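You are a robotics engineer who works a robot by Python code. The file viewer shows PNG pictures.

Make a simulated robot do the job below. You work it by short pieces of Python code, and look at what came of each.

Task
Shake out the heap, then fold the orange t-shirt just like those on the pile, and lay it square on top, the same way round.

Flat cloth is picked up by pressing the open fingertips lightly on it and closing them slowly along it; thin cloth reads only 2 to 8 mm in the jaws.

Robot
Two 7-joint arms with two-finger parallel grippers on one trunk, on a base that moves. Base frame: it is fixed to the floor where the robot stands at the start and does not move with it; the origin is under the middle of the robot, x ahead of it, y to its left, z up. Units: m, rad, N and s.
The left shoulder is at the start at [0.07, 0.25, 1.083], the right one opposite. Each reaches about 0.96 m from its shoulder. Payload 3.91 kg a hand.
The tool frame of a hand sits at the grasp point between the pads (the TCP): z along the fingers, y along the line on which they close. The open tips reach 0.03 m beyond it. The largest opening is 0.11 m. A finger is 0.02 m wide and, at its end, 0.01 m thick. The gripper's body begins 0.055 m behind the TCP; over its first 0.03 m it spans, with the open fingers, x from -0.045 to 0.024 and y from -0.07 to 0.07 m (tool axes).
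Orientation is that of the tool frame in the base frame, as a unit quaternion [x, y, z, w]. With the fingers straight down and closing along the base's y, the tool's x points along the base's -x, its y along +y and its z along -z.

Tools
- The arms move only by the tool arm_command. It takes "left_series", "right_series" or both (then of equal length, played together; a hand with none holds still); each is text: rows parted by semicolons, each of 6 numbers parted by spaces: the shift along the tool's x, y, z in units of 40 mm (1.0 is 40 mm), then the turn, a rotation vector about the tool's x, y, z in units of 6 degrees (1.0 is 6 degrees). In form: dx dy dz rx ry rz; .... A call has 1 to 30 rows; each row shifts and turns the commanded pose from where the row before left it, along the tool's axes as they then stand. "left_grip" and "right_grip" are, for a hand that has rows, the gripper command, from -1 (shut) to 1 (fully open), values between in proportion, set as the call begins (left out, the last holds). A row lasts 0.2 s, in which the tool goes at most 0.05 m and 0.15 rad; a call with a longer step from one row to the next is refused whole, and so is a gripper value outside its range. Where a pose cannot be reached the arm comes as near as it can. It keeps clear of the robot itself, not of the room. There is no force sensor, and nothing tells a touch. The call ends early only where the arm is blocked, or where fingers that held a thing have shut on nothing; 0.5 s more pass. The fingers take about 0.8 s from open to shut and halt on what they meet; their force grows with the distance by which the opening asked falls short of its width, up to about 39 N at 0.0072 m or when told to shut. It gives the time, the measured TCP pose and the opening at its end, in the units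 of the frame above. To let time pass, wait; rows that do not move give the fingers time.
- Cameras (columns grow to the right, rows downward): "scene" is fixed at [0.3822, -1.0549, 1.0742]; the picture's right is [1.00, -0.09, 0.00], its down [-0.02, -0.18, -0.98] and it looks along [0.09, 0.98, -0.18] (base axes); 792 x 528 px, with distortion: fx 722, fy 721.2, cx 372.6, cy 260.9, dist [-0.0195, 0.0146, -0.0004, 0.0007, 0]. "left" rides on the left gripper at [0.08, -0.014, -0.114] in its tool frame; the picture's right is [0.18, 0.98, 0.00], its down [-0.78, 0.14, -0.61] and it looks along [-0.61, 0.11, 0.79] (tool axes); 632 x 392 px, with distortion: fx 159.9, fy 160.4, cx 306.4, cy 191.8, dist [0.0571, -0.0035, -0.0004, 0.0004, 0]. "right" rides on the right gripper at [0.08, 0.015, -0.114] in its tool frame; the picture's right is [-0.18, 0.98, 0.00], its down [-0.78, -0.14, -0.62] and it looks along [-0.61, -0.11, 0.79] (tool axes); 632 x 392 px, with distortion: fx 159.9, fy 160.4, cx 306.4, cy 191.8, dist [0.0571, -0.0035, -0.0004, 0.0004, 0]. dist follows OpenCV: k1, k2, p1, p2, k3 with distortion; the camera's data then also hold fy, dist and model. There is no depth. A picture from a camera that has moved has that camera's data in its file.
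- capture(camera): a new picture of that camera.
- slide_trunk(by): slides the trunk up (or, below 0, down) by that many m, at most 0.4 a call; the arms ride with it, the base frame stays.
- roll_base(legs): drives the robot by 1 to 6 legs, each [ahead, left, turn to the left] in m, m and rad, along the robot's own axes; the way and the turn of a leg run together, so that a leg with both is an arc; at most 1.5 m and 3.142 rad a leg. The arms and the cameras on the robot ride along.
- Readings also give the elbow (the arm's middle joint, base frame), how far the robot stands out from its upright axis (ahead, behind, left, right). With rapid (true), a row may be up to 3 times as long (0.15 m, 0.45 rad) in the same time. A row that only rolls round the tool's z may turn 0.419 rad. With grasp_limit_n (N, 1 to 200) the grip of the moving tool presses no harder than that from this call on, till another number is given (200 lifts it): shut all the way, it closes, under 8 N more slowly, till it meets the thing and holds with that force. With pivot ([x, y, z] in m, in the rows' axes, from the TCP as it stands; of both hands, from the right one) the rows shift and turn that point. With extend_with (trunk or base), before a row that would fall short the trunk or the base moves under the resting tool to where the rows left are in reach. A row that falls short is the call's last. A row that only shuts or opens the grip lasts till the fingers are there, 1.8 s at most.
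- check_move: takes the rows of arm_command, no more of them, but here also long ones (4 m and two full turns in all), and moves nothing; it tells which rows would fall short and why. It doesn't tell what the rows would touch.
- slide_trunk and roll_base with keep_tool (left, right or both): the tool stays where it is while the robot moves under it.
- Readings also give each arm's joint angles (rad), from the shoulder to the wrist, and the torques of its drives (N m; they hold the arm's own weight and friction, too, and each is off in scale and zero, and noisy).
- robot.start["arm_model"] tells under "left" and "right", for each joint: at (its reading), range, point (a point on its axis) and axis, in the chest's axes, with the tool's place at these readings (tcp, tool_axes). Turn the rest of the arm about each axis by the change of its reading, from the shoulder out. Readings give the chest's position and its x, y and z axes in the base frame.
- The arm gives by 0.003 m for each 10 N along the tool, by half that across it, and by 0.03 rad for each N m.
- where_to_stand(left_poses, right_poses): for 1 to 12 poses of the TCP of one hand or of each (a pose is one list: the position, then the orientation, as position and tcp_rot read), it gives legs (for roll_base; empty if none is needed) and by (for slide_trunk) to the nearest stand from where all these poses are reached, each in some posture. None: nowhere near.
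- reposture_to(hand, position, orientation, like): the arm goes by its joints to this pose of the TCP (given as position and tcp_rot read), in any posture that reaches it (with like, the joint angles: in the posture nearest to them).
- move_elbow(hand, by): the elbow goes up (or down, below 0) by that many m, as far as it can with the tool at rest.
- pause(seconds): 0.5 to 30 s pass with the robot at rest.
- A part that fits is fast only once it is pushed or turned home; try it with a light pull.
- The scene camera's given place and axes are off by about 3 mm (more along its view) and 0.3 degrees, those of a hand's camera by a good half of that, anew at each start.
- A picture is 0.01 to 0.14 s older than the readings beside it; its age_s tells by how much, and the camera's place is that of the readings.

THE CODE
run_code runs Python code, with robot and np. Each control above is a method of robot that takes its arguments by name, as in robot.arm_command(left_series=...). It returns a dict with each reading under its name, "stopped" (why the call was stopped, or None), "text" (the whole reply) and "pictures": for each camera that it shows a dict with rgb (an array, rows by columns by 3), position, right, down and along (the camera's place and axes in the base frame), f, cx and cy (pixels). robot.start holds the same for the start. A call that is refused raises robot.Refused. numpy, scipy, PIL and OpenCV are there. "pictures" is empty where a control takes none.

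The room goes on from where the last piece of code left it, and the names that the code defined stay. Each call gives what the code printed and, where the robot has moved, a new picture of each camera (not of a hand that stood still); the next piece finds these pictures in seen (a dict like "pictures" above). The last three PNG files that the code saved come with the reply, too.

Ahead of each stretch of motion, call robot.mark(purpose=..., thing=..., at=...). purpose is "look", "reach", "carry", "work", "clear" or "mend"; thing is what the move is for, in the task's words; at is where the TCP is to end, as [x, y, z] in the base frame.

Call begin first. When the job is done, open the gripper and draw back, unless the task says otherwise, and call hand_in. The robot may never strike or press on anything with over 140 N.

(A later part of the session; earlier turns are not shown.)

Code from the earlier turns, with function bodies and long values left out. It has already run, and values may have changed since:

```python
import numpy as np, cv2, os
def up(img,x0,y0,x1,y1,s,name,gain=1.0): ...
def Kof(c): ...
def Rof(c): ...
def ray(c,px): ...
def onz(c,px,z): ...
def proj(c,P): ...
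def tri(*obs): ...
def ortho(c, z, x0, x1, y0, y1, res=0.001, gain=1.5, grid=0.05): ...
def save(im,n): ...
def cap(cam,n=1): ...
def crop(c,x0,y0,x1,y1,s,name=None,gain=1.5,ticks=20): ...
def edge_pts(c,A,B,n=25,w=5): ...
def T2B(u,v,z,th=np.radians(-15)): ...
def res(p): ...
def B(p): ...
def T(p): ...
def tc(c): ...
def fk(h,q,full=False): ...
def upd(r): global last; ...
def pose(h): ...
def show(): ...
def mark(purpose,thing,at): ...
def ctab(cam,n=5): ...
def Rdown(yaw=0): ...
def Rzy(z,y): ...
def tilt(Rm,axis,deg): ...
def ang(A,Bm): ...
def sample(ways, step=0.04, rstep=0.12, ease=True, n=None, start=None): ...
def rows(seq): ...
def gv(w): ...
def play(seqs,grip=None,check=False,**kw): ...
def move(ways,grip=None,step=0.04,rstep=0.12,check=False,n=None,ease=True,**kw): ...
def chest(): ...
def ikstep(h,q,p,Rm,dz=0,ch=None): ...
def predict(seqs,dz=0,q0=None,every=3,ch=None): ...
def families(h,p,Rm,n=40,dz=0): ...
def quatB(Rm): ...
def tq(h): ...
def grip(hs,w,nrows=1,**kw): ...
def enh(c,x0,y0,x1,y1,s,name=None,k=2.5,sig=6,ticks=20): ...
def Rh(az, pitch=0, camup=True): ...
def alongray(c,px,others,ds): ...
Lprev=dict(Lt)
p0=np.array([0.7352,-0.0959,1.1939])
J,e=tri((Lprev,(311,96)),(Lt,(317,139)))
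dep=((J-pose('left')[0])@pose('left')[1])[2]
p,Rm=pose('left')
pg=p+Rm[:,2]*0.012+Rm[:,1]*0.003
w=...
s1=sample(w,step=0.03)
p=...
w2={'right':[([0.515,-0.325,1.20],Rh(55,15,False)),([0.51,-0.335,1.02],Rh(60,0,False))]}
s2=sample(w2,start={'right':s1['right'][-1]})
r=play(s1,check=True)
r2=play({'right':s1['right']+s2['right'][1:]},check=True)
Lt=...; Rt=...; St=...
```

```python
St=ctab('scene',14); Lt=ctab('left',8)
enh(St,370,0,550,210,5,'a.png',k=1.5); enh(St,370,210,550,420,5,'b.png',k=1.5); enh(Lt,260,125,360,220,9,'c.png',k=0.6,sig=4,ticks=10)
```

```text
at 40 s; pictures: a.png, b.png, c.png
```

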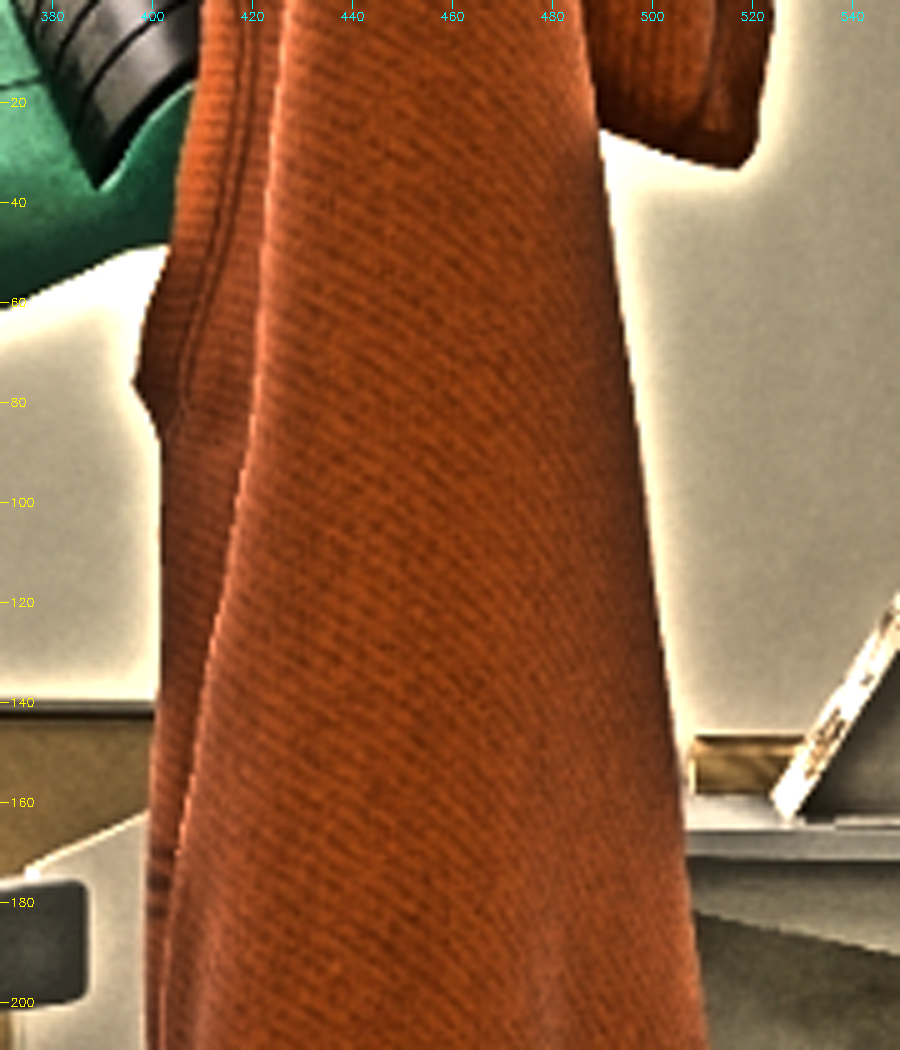

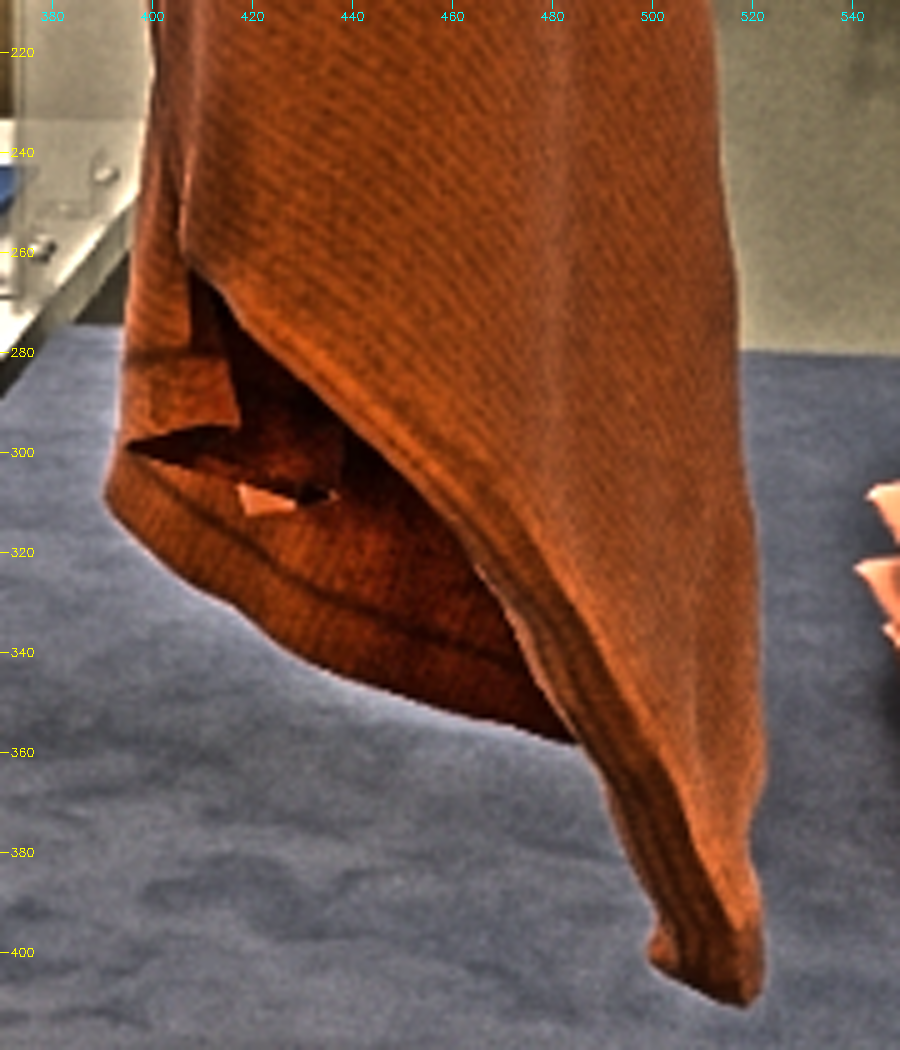

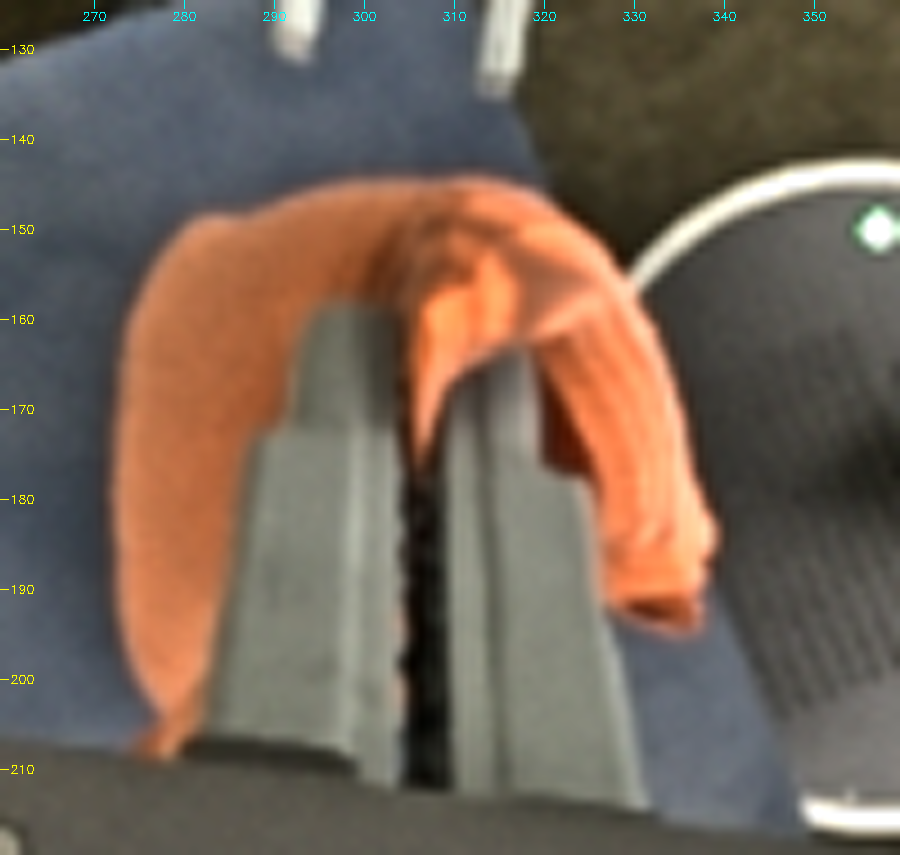

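```python
print('neckB',tri((St,(396.5,76)),(Rt,(352,164))),tri((St,(396.5,76)),(Rt,(352,164)),(Lt,(324,157))))
print('armhole at right silhouette',tri((Rt,(342,117)),(Lt,(337,185))))
alongray(Rt,(342,117),[St,Lt],np.arange(0.26,0.40,0.02))
print('armhole ridge'); alongray(Rt,(308,120),[St,Lt],np.arange(0.22,0.32,0.02))
print('cuff',tri((St,(417,294)),(Rt,(261,27))))
print('cuff top?'); alongray(Lt,(336,194),[St,Rt],np.arange(0.40,0.56,0.02))
print('hem low',tri((St,(518,411)),(Lt,(281,149))))
enh(Rt,150,0,400,130,5,'a.png',k=0.8,sig=4,ticks=10)
```

```text
neckB (array([ 0.534 , -0.128 ,  1.1227]), [0.0052, 0.0052]) (array([ 0.5289, -0.1963,  1.1059]), [0.0195, 0.0257, 0.0157])
armhole at right silhouette (array([ 0.5217, -0.1491,  1.0251]), [0.0257, 0.0257])
0.26 [ 0.532 -0.191  1.007] [array([388., 192.]), array([317., 174.])]
0.28 [ 0.539 -0.173  1.012] [array([398., 186.]), array([317., 181.])]
0.3 [ 0.546 -0.155  1.017] [array([407., 180.]), array([318., 188.])]
0.32 [ 0.553 -0.137  1.023] [array([415., 174.]), array([319., 195.])]
0.34 [ 0.56  -0.119  1.028] [array([424., 168.]), array([319., 202.])]
0.36 [ 0.566 -0.101  1.033] [array([432., 163.]), array([320., 209.])]
0.38 [ 0.573 -0.083  1.038] [array([439., 157.]), array([320., 217.])]
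0.4 [ 0.58  -0.065  1.043] [array([447., 152.]), array([321., 225.])]
armhole ridge
0.22 [ 0.555 -0.245  0.994] [array([403., 212.]), array([302., 161.])]
0.24 [ 0.565 -0.228  0.998] [array([416., 205.]), array([301., 167.])]
0.26 [ 0.576 -0.212  1.003] [array([429., 199.]), array([300., 174.])]
0.28 [ 0.586 -0.195  1.008] [array([441., 193.]), array([298., 180.])]
0.3 [ 0.596 -0.179  1.013] [array([453., 187.]), array([297., 187.])]
cuff (array([ 0.5716, -0.268 ,  0.9161]), [0.0044, 0.0044])
cuff top?
0.4 [ 0.52  -0.124  1.066] [array([388., 133.]), array([362., 139.])]
0.42 [ 0.514 -0.122  1.047] [array([383., 151.]), array([366., 128.])]
0.44 [ 0.509 -0.121  1.027] [array([378., 168.]), array([371., 116.])]
0.46 [ 0.503 -0.119  1.008] [array([373., 185.]), array([376., 102.])]
0.48 [ 0.497 -0.118  0.989] [array([368., 202.]), array([381.,  87.])]
0.5 [ 0.491 -0.117  0.97 ] [array([363., 218.]), array([388.,  70.])]
0.52 [ 0.485 -0.115  0.951] [array([359., 235.]), array([396.,  50.])]
0.54 [ 0.48  -0.114  0.932] [array([354., 251.]), array([404.,  27.])]
0.56 [ 0.474 -0.112  0.913] [array([349., 267.]), array([415.,  -1.])]
hem low (array([ 0.6246, -0.3445,  0.8472]), [0.0406, 0.0406])
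at 40 s; pictures: a.png
```

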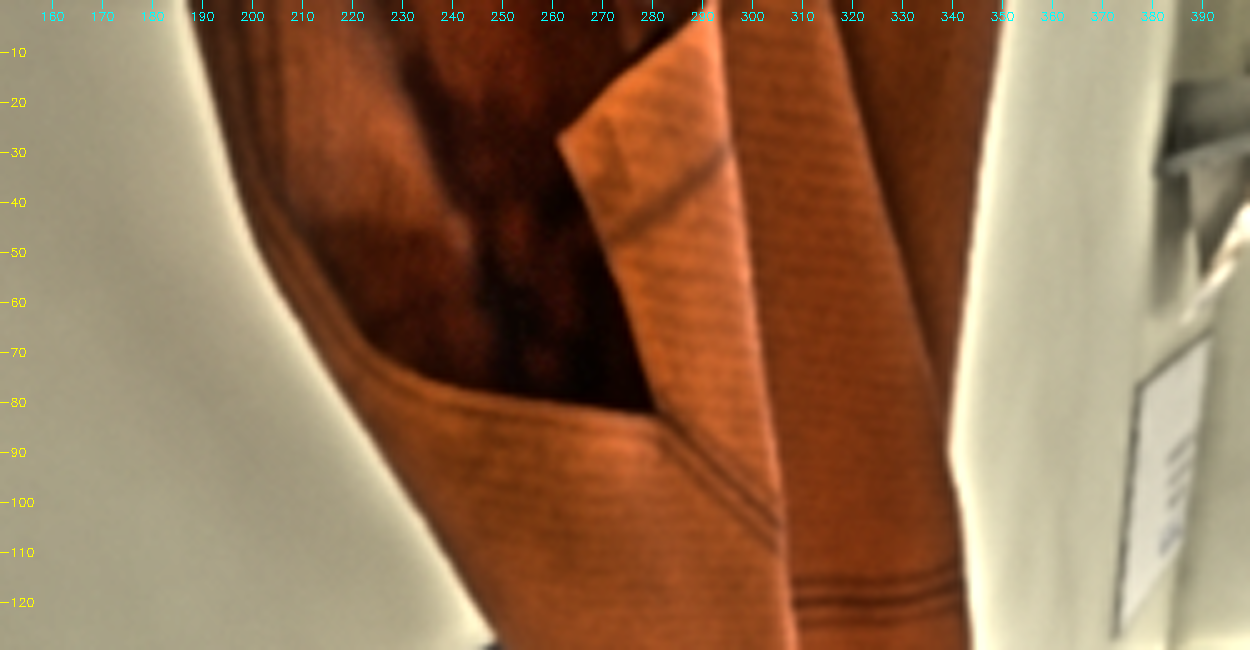

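```python
w={'left':[([0.585,-0.15,1.31],Rh(-50,55)),([0.56,-0.135,1.31],Rh(20,55))]}
s=sample(w,rstep=0.13); play(s,check=True)
predict(s,every=4); print(); predict(s,dz=0.17,every=4);
predict({'right':[pose('right')]},dz=0.17)
```

```text
20 rows; every row is in reach
left 0 [ 0.61 -0.16  1.31] [ 1.97  0.16 -1.17  1.06 -0.78  1.72 -0.84] 
left 4 [ 0.6  -0.16  1.31] [ 2.05  0.29 -1.26  1.31 -0.89  1.46 -0.39] 
left 8 [ 0.59 -0.15  1.31] [ 2.21  0.35 -1.41  1.5  -1.05  1.32  0.17] 
left 12 [ 0.58 -0.15  1.31] [ 2.4   0.32 -1.57  1.58 -1.17  1.34  0.73] 
left 16 [ 0.57 -0.14  1.31] [ 2.55  0.22 -1.7   1.57 -1.19  1.47  1.22] 
left 20 [ 0.56 -0.14  1.31] [ 2.63  0.1  -1.81  1.48 -1.12  1.63  1.58] 

left 0 [ 0.61 -0.16  1.31] [ 1.72  0.3  -1.26  1.42 -0.9   1.47 -0.86] 
left 4 [ 0.6  -0.16  1.31] [ 1.81  0.41 -1.36  1.65 -1.07  1.22 -0.36] 
left 8 [ 0.59 -0.15  1.31] [ 1.99  0.44 -1.5   1.84 -1.32  1.1   0.33] 
left 12 [ 0.58 -0.15  1.31] [ 2.16  0.38 -1.62  1.92 -1.5   1.18  1.  ] 
left 16 [ 0.57 -0.14  1.31] [ 2.29  0.25 -1.71  1.91 -1.51  1.37  1.55] 
left 20 [ 0.56 -0.14  1.31] [ 2.36  0.13 -1.77  1.83 -1.39  1.55  1.93] 
right 0 [ 0.51 -0.33  1.02] [-0.19  0.16  0.38  2.19  1.68 -1.31 -1.06]
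at 40 s; pictures: scene
```

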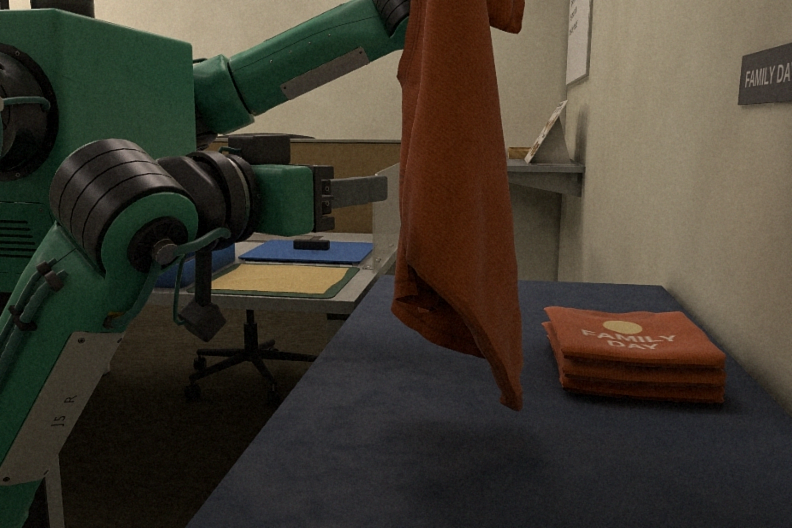

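```python
mark('work','orange t-shirt',[0.56,-0.135,1.31]); play(s); upd(robot.pause(seconds=1.0)); show()
St,Rt,Lt=ctab('scene',10),ctab('right',8),ctab('left',4)
enh(Rt,190,0,410,220,5,'a.png',k=0.8,sig=4,ticks=10); enh(St,340,0,560,420,2.6,'b.png',k=1.2);enh(Lt,250,110,370,220,8,'c.png',k=0.6,sig=4,ticks=10)
```

```text
left p [ 0.5595 -0.1354  1.3105] z [ 0.54  0.2  -0.82] y [ 0.34 -0.94 -0.  ] w 0.0025 q [ 2.66  0.11 -1.82  1.49 -1.11  1.63  1.58] elb [0.33 0.18 1.43]
right p [ 0.5094 -0.3345  1.0202] z [0.5  0.86 0.  ] y [-0.86  0.5  -0.  ] w 0.0506 q [ 0.11  0.36  0.4   2.41  1.64 -1.28 -0.48] elb [ 0.2  -0.5   0.72]
clock 45.7 stopped None chest [ 0.074 -0.1    1.083]
at 47 s; pictures: scene, right, left, a.png, b.png, c.png
```

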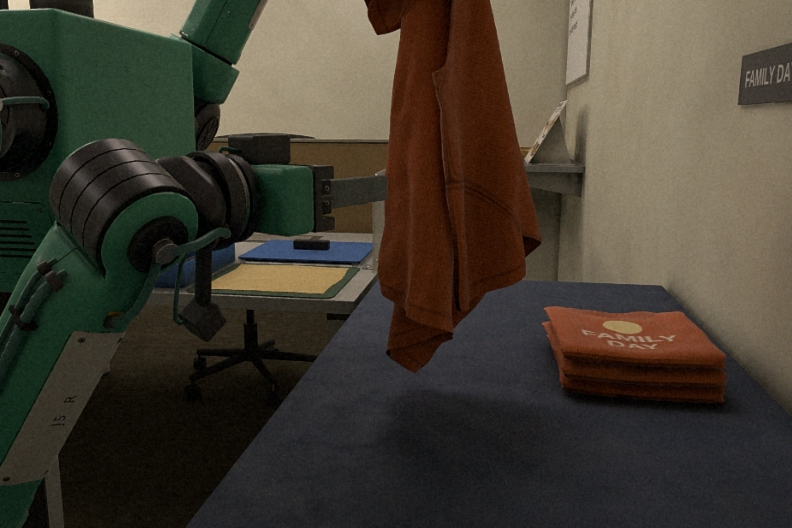

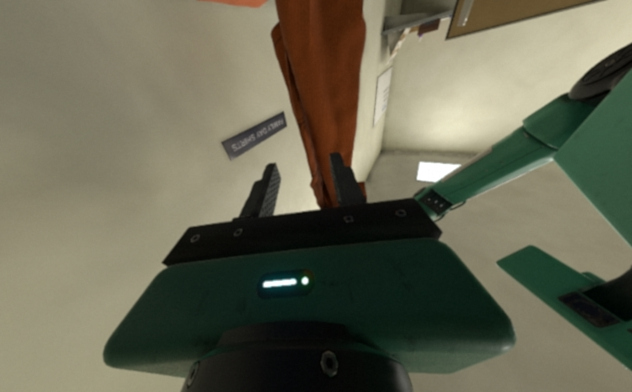

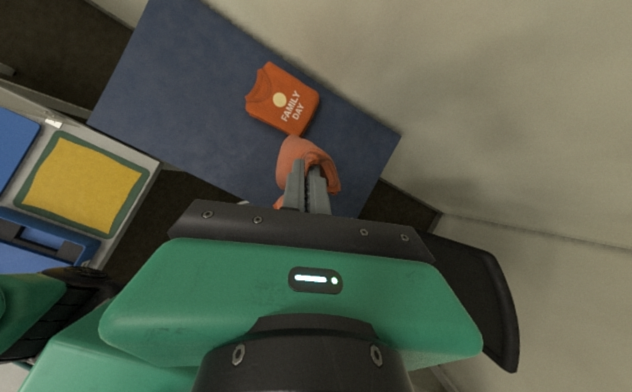

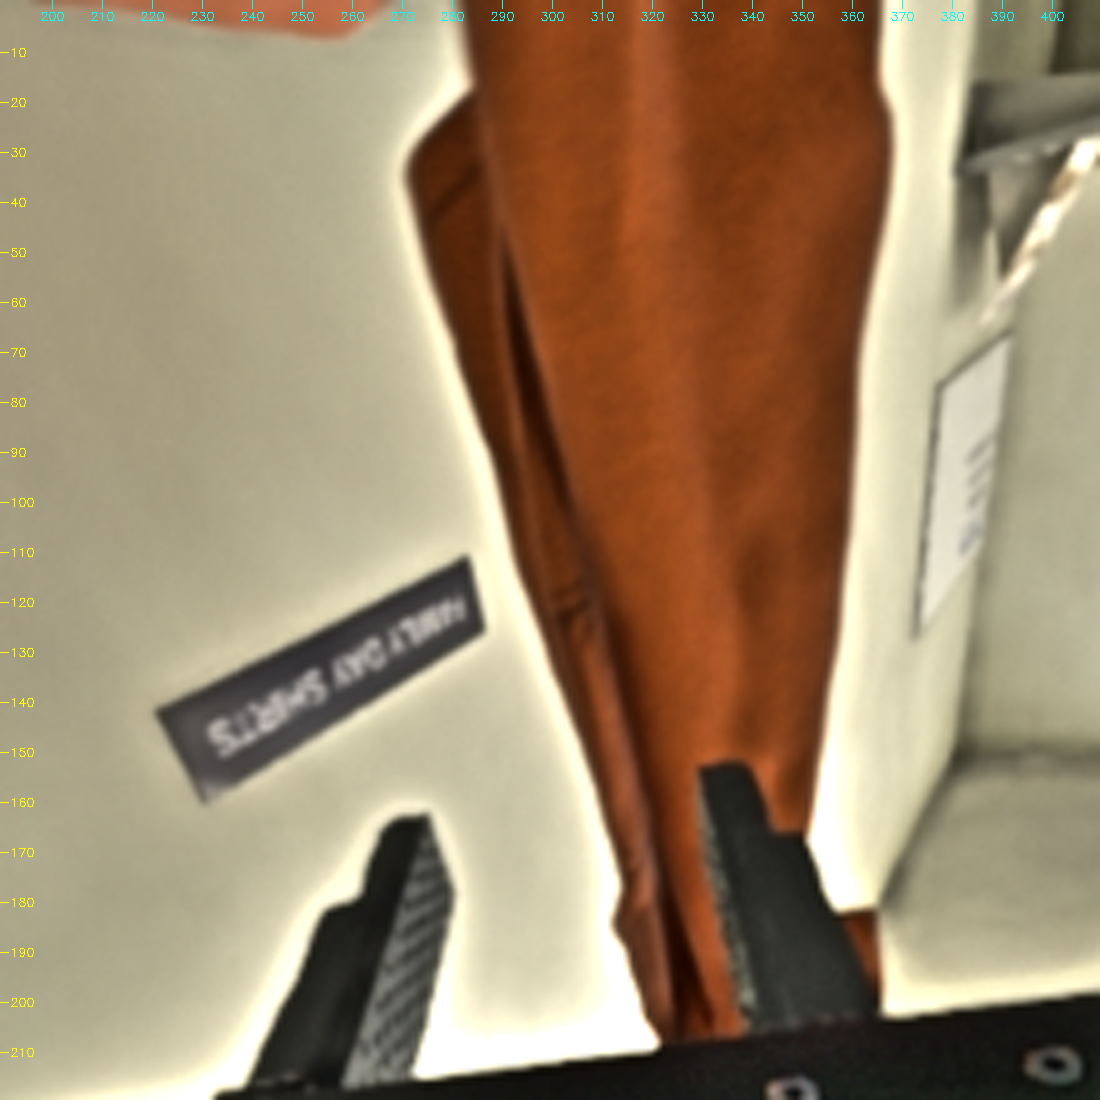

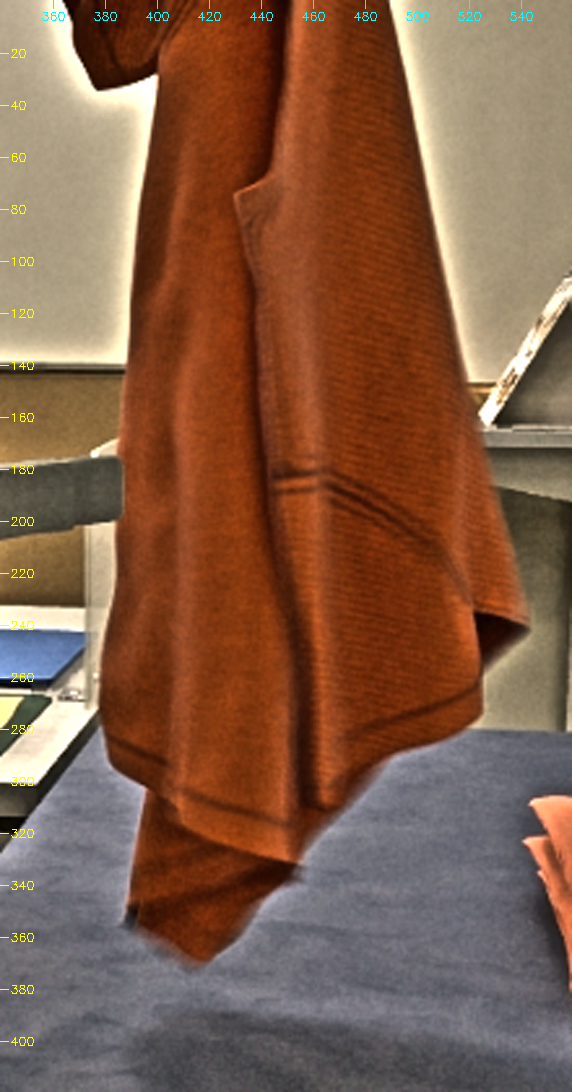

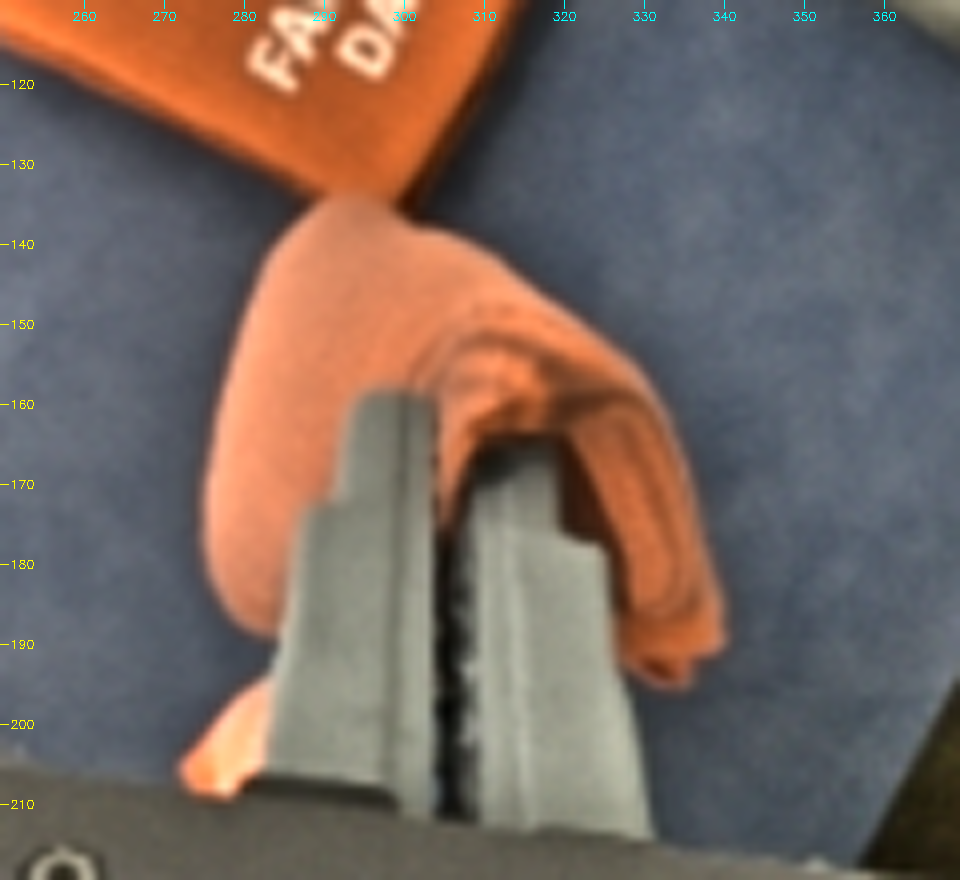

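```python
St,Rt,Lt=ctab('scene',12),ctab('right',8),ctab('left',4)
enh(Rt,260,0,380,200,6,'a.png',k=1.0,sig=4,ticks=10); enh(St,370,140,550,380,4.5,'b.png',k=1.5,ticks=10)
print('junction',tri((St,(446,183)),(Rt,(303,120))))
print('neck',tri((St,(429.5,73)),(Rt,(317,180))),tri((St,(429.5,73)),(Lt,(334,194))))
print('armpit-ish',tri((St,(525,275)),(Rt,(271,34))))
print('hem corner A'); alongray(St,(454,331),[Rt,Lt],np.arange(0.66,0.84,0.03))
print('fold edge'); alongray(St,(447,210),[Rt,Lt],np.arange(0.66,0.84,0.03))
```

```text
junction (array([ 0.5929, -0.1949,  1.0127]), [0.0055, 0.0055])
neck (array([ 0.5775, -0.2058,  1.1195]), [0.0055, 0.0055]) (array([ 0.5754, -0.2138,  1.123 ]), [0.0009, 0.0009])
armpit-ish (array([ 0.6737, -0.1242,  0.9046]), [0.0081, 0.0081])
hem corner A
0.66 [ 0.607 -0.283  0.891] [array([209.,   1.]), array([337., 191.])]
0.69 [ 0.605 -0.254  0.883] [array([232., -11.]), array([329., 187.])]
0.72 [ 0.604 -0.225  0.874] [array([253., -21.]), array([322., 184.])]
0.75 [ 0.602 -0.197  0.866] [array([270., -30.]), array([314., 180.])]
0.78 [ 0.6   -0.168  0.858] [array([286., -38.]), array([307., 177.])]
0.81 [ 0.598 -0.139  0.85 ] [array([299., -46.]), array([300., 174.])]
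fold edge
0.66 [ 0.597 -0.262  0.999] [array([275., 129.]), array([340., 192.])]
0.69 [ 0.595 -0.232  0.995] [array([288., 119.]), array([331., 188.])]
0.72 [ 0.593 -0.203  0.992] [array([300., 110.]), array([321., 184.])]
0.75 [ 0.59  -0.173  0.988] [array([310., 102.]), array([312., 180.])]
0.78 [ 0.588 -0.143  0.985] [array([320.,  95.]), array([302., 175.])]
0.81 [ 0.586 -0.113  0.981] [array([328.,  88.]), array([293., 171.])]
at 48 s; pictures: a.png, b.png
```

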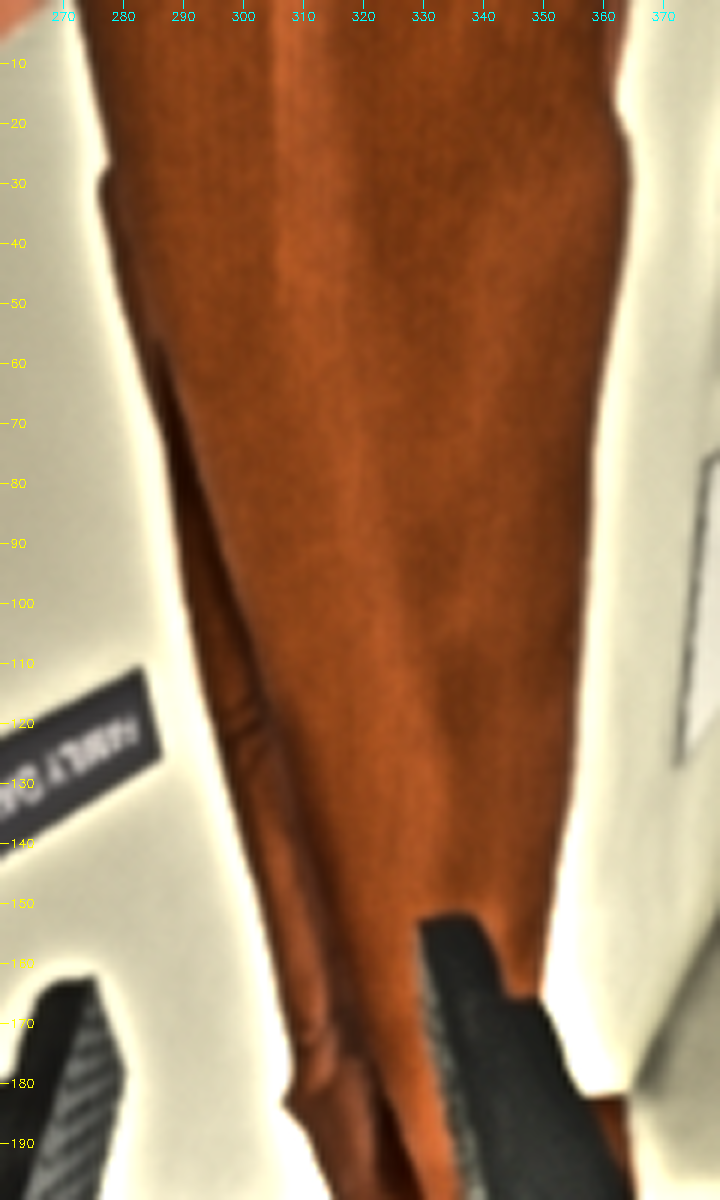

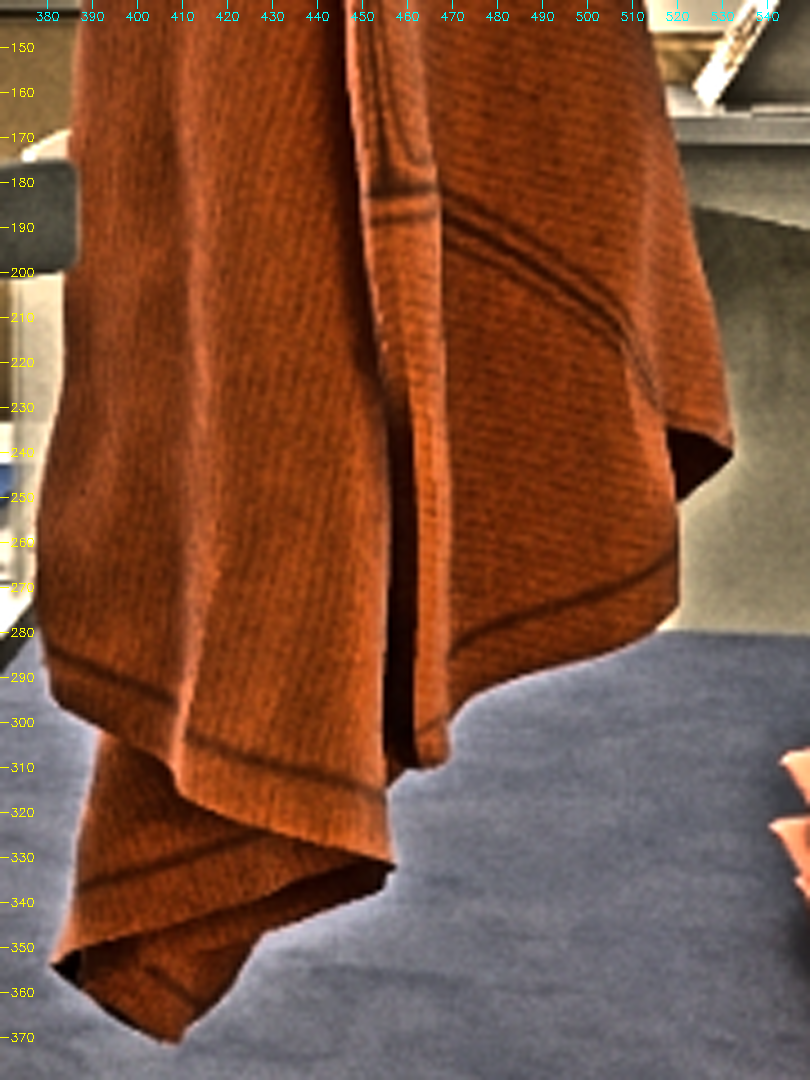

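```python
def omask(c):
    a=c['rgb'].astype(float); return (a[...,0]>1.7*a[...,1]+2)&(a[...,0]>2.2*a[...,2])&(a[...,0]>25)
upd(robot.pause(seconds=2.0))
for i in range(6):
    c=cap('scene'); m=omask(c); xs=np.where(m[240,300:560])[0]+300; x2=np.where(m[350,300:520])[0]+300; print(xs.min(),xs.max(),x2.min(),x2.max())
St,Rt,Lt=ctab('scene',6),ctab('right',6),ctab('left',4)
enh(Rt,260,0,380,200,6,'a.png',k=1.0,sig=4,ticks=10); enh(St,370,50,550,340,4,'b.png',k=1.5,ticks=10)
```

```text
382 540 391 435
382 539 390 433
381 539 390 433
381 538 390 432
382 538 390 431
382 537 390 431
at 51 s; pictures: scene, a.png, b.png
```

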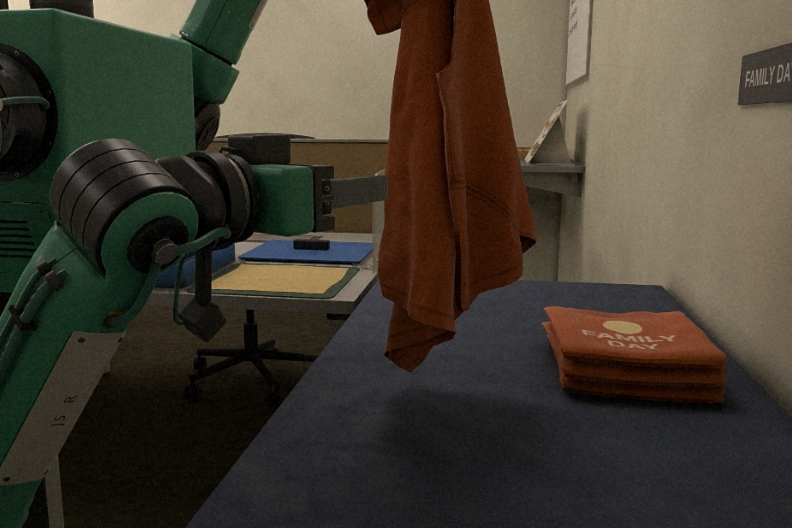

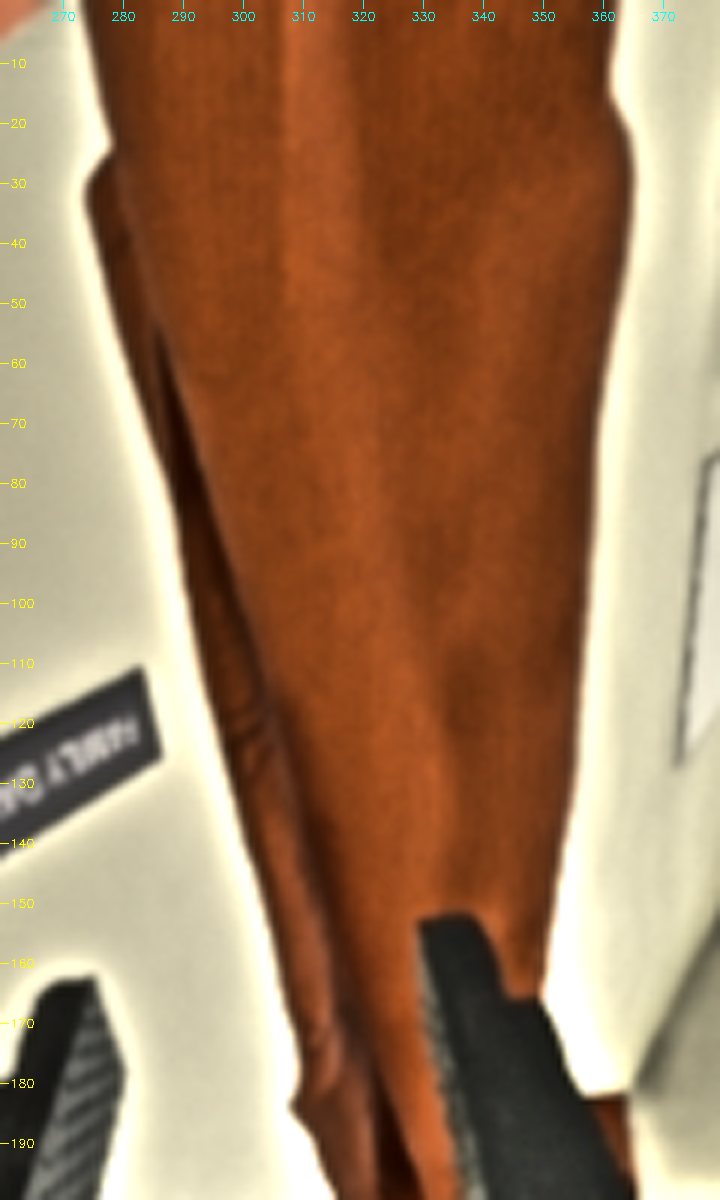

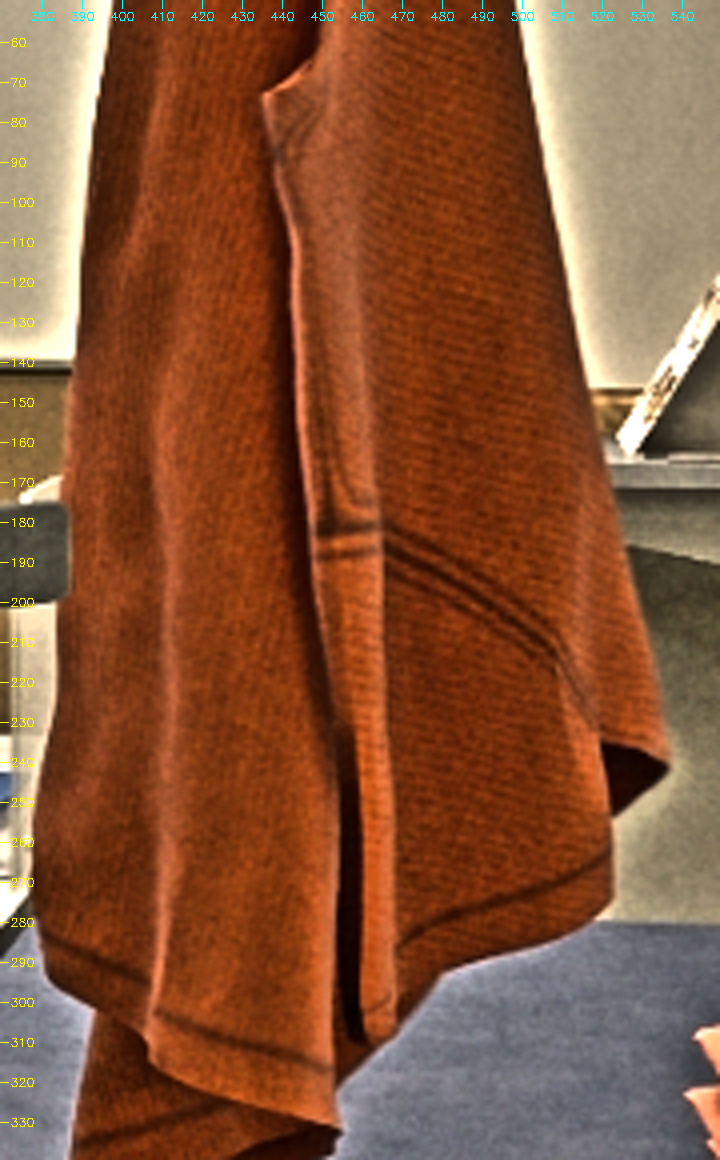

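```python
J,e=tri((St,(455,182)),(Rt,(301,120))); print(J,e)
print(tri((St,(435,73)),(Rt,(314,178))), tri((St,(463,310)),(Rt,(282,45))))
pg=J+np.array([0.003,0.0,-0.024]); Rg=Rh(80,0,False)
mark('reach','other shoulder of the orange t-shirt',pg)
r=upd(robot.move_elbow(hand='right',by=0.25)); show()
w={'right':[(pg-Rg[:,2]*0.06,Rg)]}
r=move(w,check=True)
if 'every row' in r['text']:
    move(w,grip={'right':0.038},step=0.03); show()
    St,Rt=ctab('scene',6),ctab('right',6)
    enh(Rt,240,0,380,220,5,'a.png',k=1.0,sig=4,ticks=10); enh(St,370,50,550,340,4,'b.png',k=1.5,ticks=10)
```

```text
[ 0.6011 -0.189   1.0139] [0.005, 0.005]
(array([ 0.5836, -0.2044,  1.1183]), [0.0071, 0.0071]) (array([ 0.6078, -0.2015,  0.9051]), [0.0149, 0.0149])
left p [ 0.5594 -0.1352  1.3104] z [ 0.54  0.2  -0.82] y [ 0.34 -0.94  0.  ] w 0.0025 q [ 2.65  0.11 -1.82  1.49 -1.11  1.63  1.57] elb [0.33 0.18 1.43]
right p [ 0.5098 -0.334   1.0199] z [0.5  0.87 0.  ] y [-0.87  0.5  -0.  ] w 0.0506 q [-0.29  1.27  0.22  2.41  2.42 -0.34 -1.09] elb [ 0.13 -0.73  0.97]
clock 53.0 stopped None chest [ 0.073 -0.1    1.082]
5 rows; every row is in reach
left p [ 0.5592 -0.1356  1.3106] z [ 0.54  0.2  -0.82] y [ 0.34 -0.94 -0.  ] w 0.0025 q [ 2.66  0.11 -1.82  1.49 -1.11  1.63  1.58] elb [0.33 0.18 1.43]
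right p [ 0.5938 -0.2487  0.9905] z [0.17 0.99 0.  ] y [-0.99  0.17  0.  ] w 0.0374 q [ 0.54  0.92 -0.52  2.05  2.28 -0.73 -1.04] elb [ 0.29 -0.66  0.88]
clock 54.9 stopped None chest [ 0.074 -0.1    1.083]
at 55 s; pictures: scene, right, a.png, b.png
```

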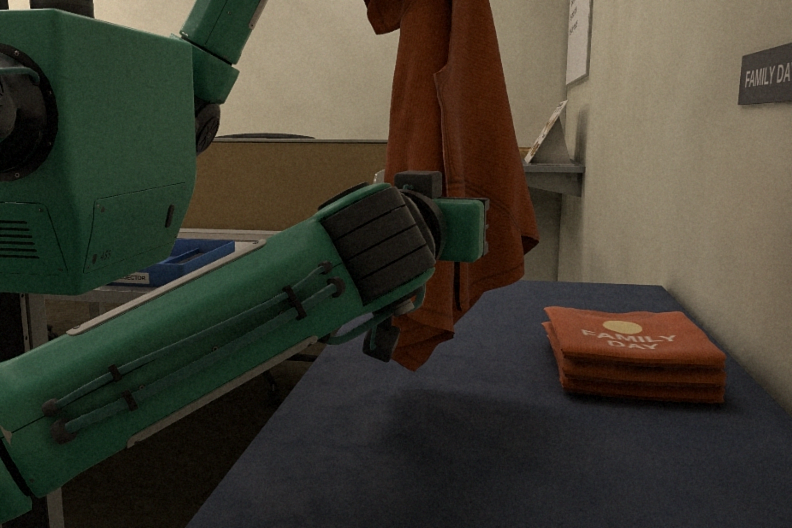

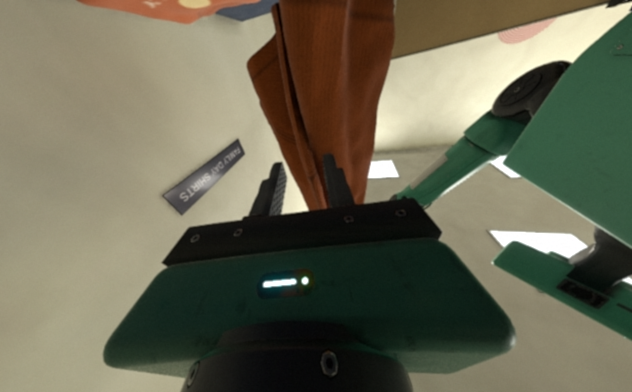

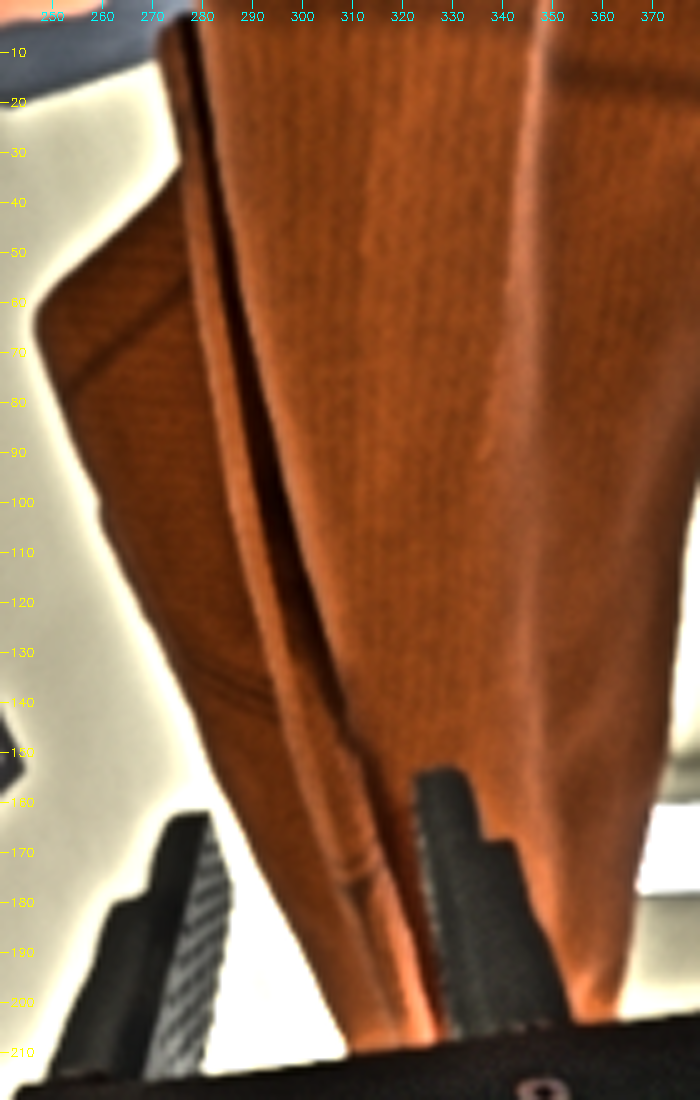

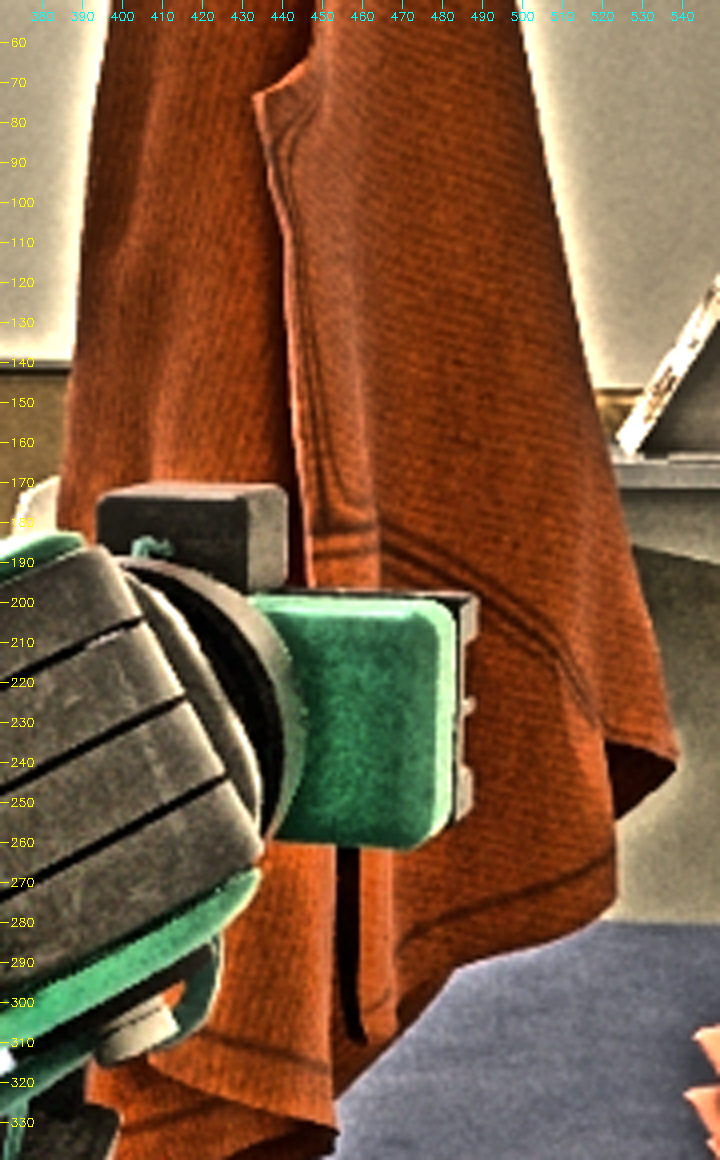

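```python
def cam_at(c,h,p,Rm):
    p0,R0_=pose(h); d=dict(c); M=Rm@R0_.T
    d['position']=p+M@(c['position']-p0)
    for k in('right','down','along'): d[k]=M@c[k]
    return d
Rp=cam_at(Rt,'right',np.array([0.5094,-0.3345,1.0202]),Rh(60,0,False))
J2,e=tri((Rp,(301,120)),(Rt,(311,177))); p,Rm=pose('right'); print(J2,e,(J2-p)@Rm)
J3,e=tri((St,(451,182)),(Rt,(311,177))); print(J3,e,(J3-p)@Rm)
for px in [(304,150),(300,135),(309,140)]:
    o,d=ray(Rt,px); t=(((J2-o)@Rm[:,2]))/(d@Rm[:,2]); print(px,((o+t*d-p)@Rm).round(4))
```

```text
[ 0.5985 -0.2012  1.0092] [0.0043, 0.0043] [-0.01860563  0.00350895  0.04760535]
[ 0.599  -0.1976  1.0174] [0.0037, 0.0037] [-0.02679847  0.00363933  0.05125368]
(304, 150) [ 0.0118 -0.0012  0.0476]
(300, 135) [ 0.0278 -0.0022  0.0476]
(309, 140) [0.0213 0.0057 0.0476]
at 55 s; pictures: none, as the robot has not moved
```

```python
pg=p+Rm[:,2]*0.047+Rm[:,1]*0.003+np.array([0,0,0.002])
mark('reach','other shoulder of the orange t-shirt',pg)
move({'right':[(pg,Rm)]},step=0.015); show()
Rt=ctab('right',5); Lt=ctab('left',4)
enh(Rt,240,60,380,220,6,'a.png',k=1.0,sig=4,ticks=10); enh(Lt,260,130,380,220,8,'c.png',k=0.6,sig=4,ticks=10)
```

```text
left p [ 0.5596 -0.1354  1.3105] z [ 0.54  0.2  -0.82] y [ 0.34 -0.94  0.  ] w 0.0025 q [ 2.66  0.11 -1.82  1.49 -1.11  1.63  1.58] elb [0.33 0.18 1.43]
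right p [ 0.5991 -0.2013  0.9924] z [0.17 0.99 0.  ] y [-0.99  0.17  0.  ] w 0.0374 q [ 0.63  0.84 -0.63  2.06  2.14 -0.65 -0.94] elb [ 0.32 -0.64  0.87]
clock 56.3 stopped None chest [ 0.074 -0.1    1.083]
at 57 s; pictures: scene, right, a.png, c.png
```

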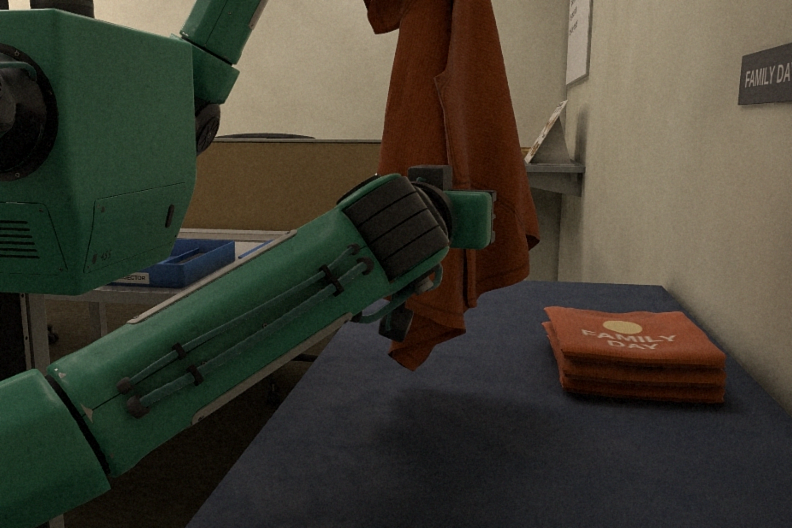

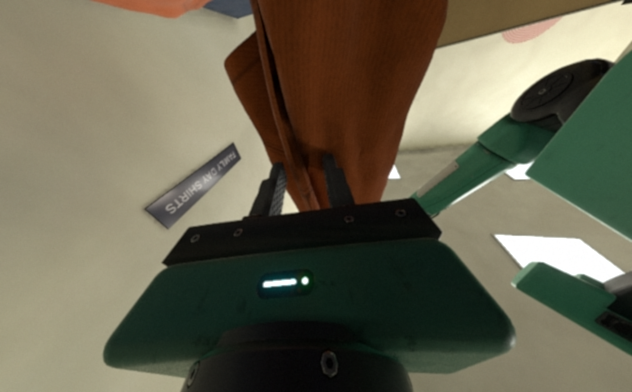

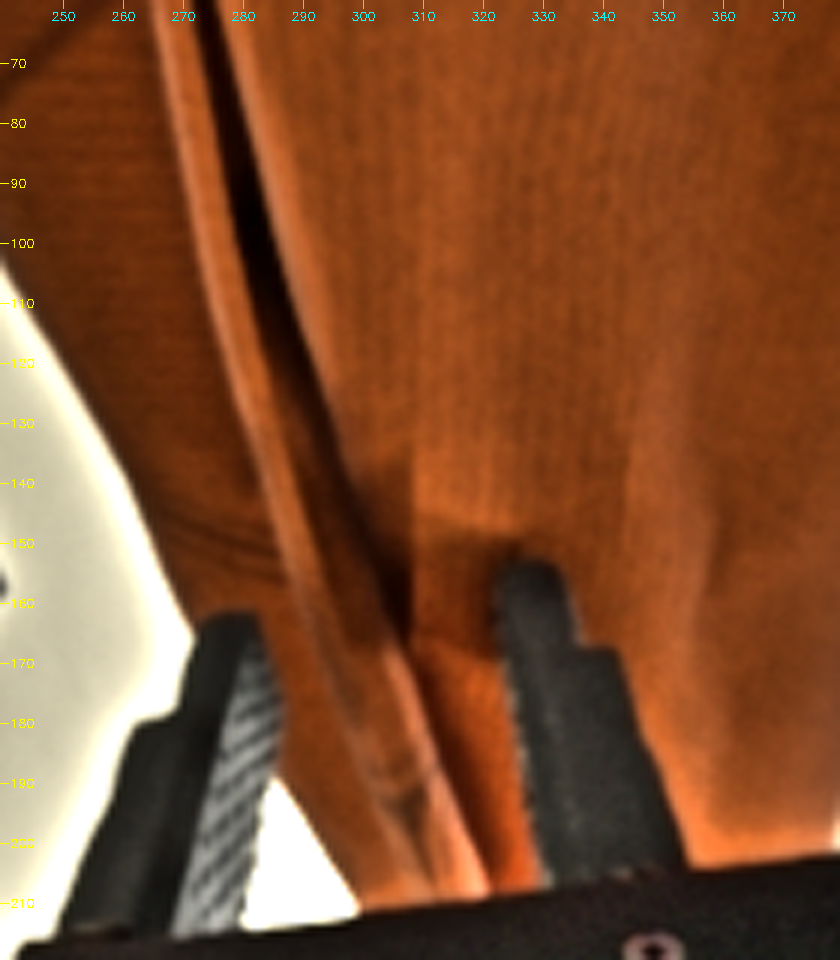

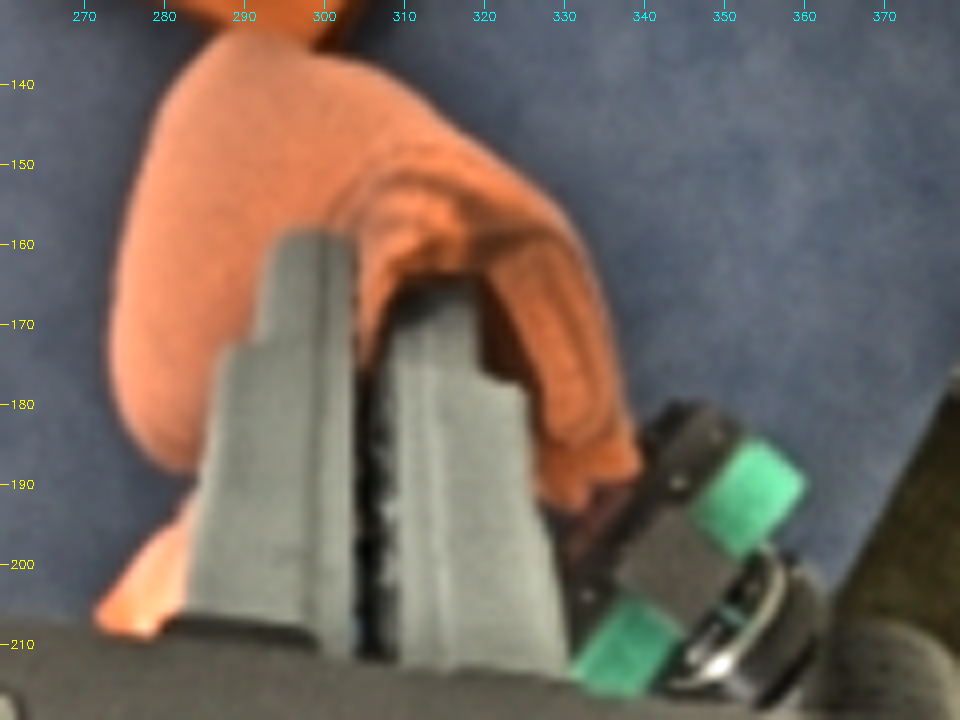

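```python
p,Rm=pose('right'); move({'right':[(p+Rm[:,2]*0.006,Rm)]},grip={'right':0.0}); grip(['right'],0)
Rt=ctab('right',5)
enh(Rt,240,60,380,220,6,'a.png',k=1.0,sig=4,ticks=10)
```

```text
grip [('right', 0.0029)] None 59.0
at 59 s; pictures: scene, right, a.png
```

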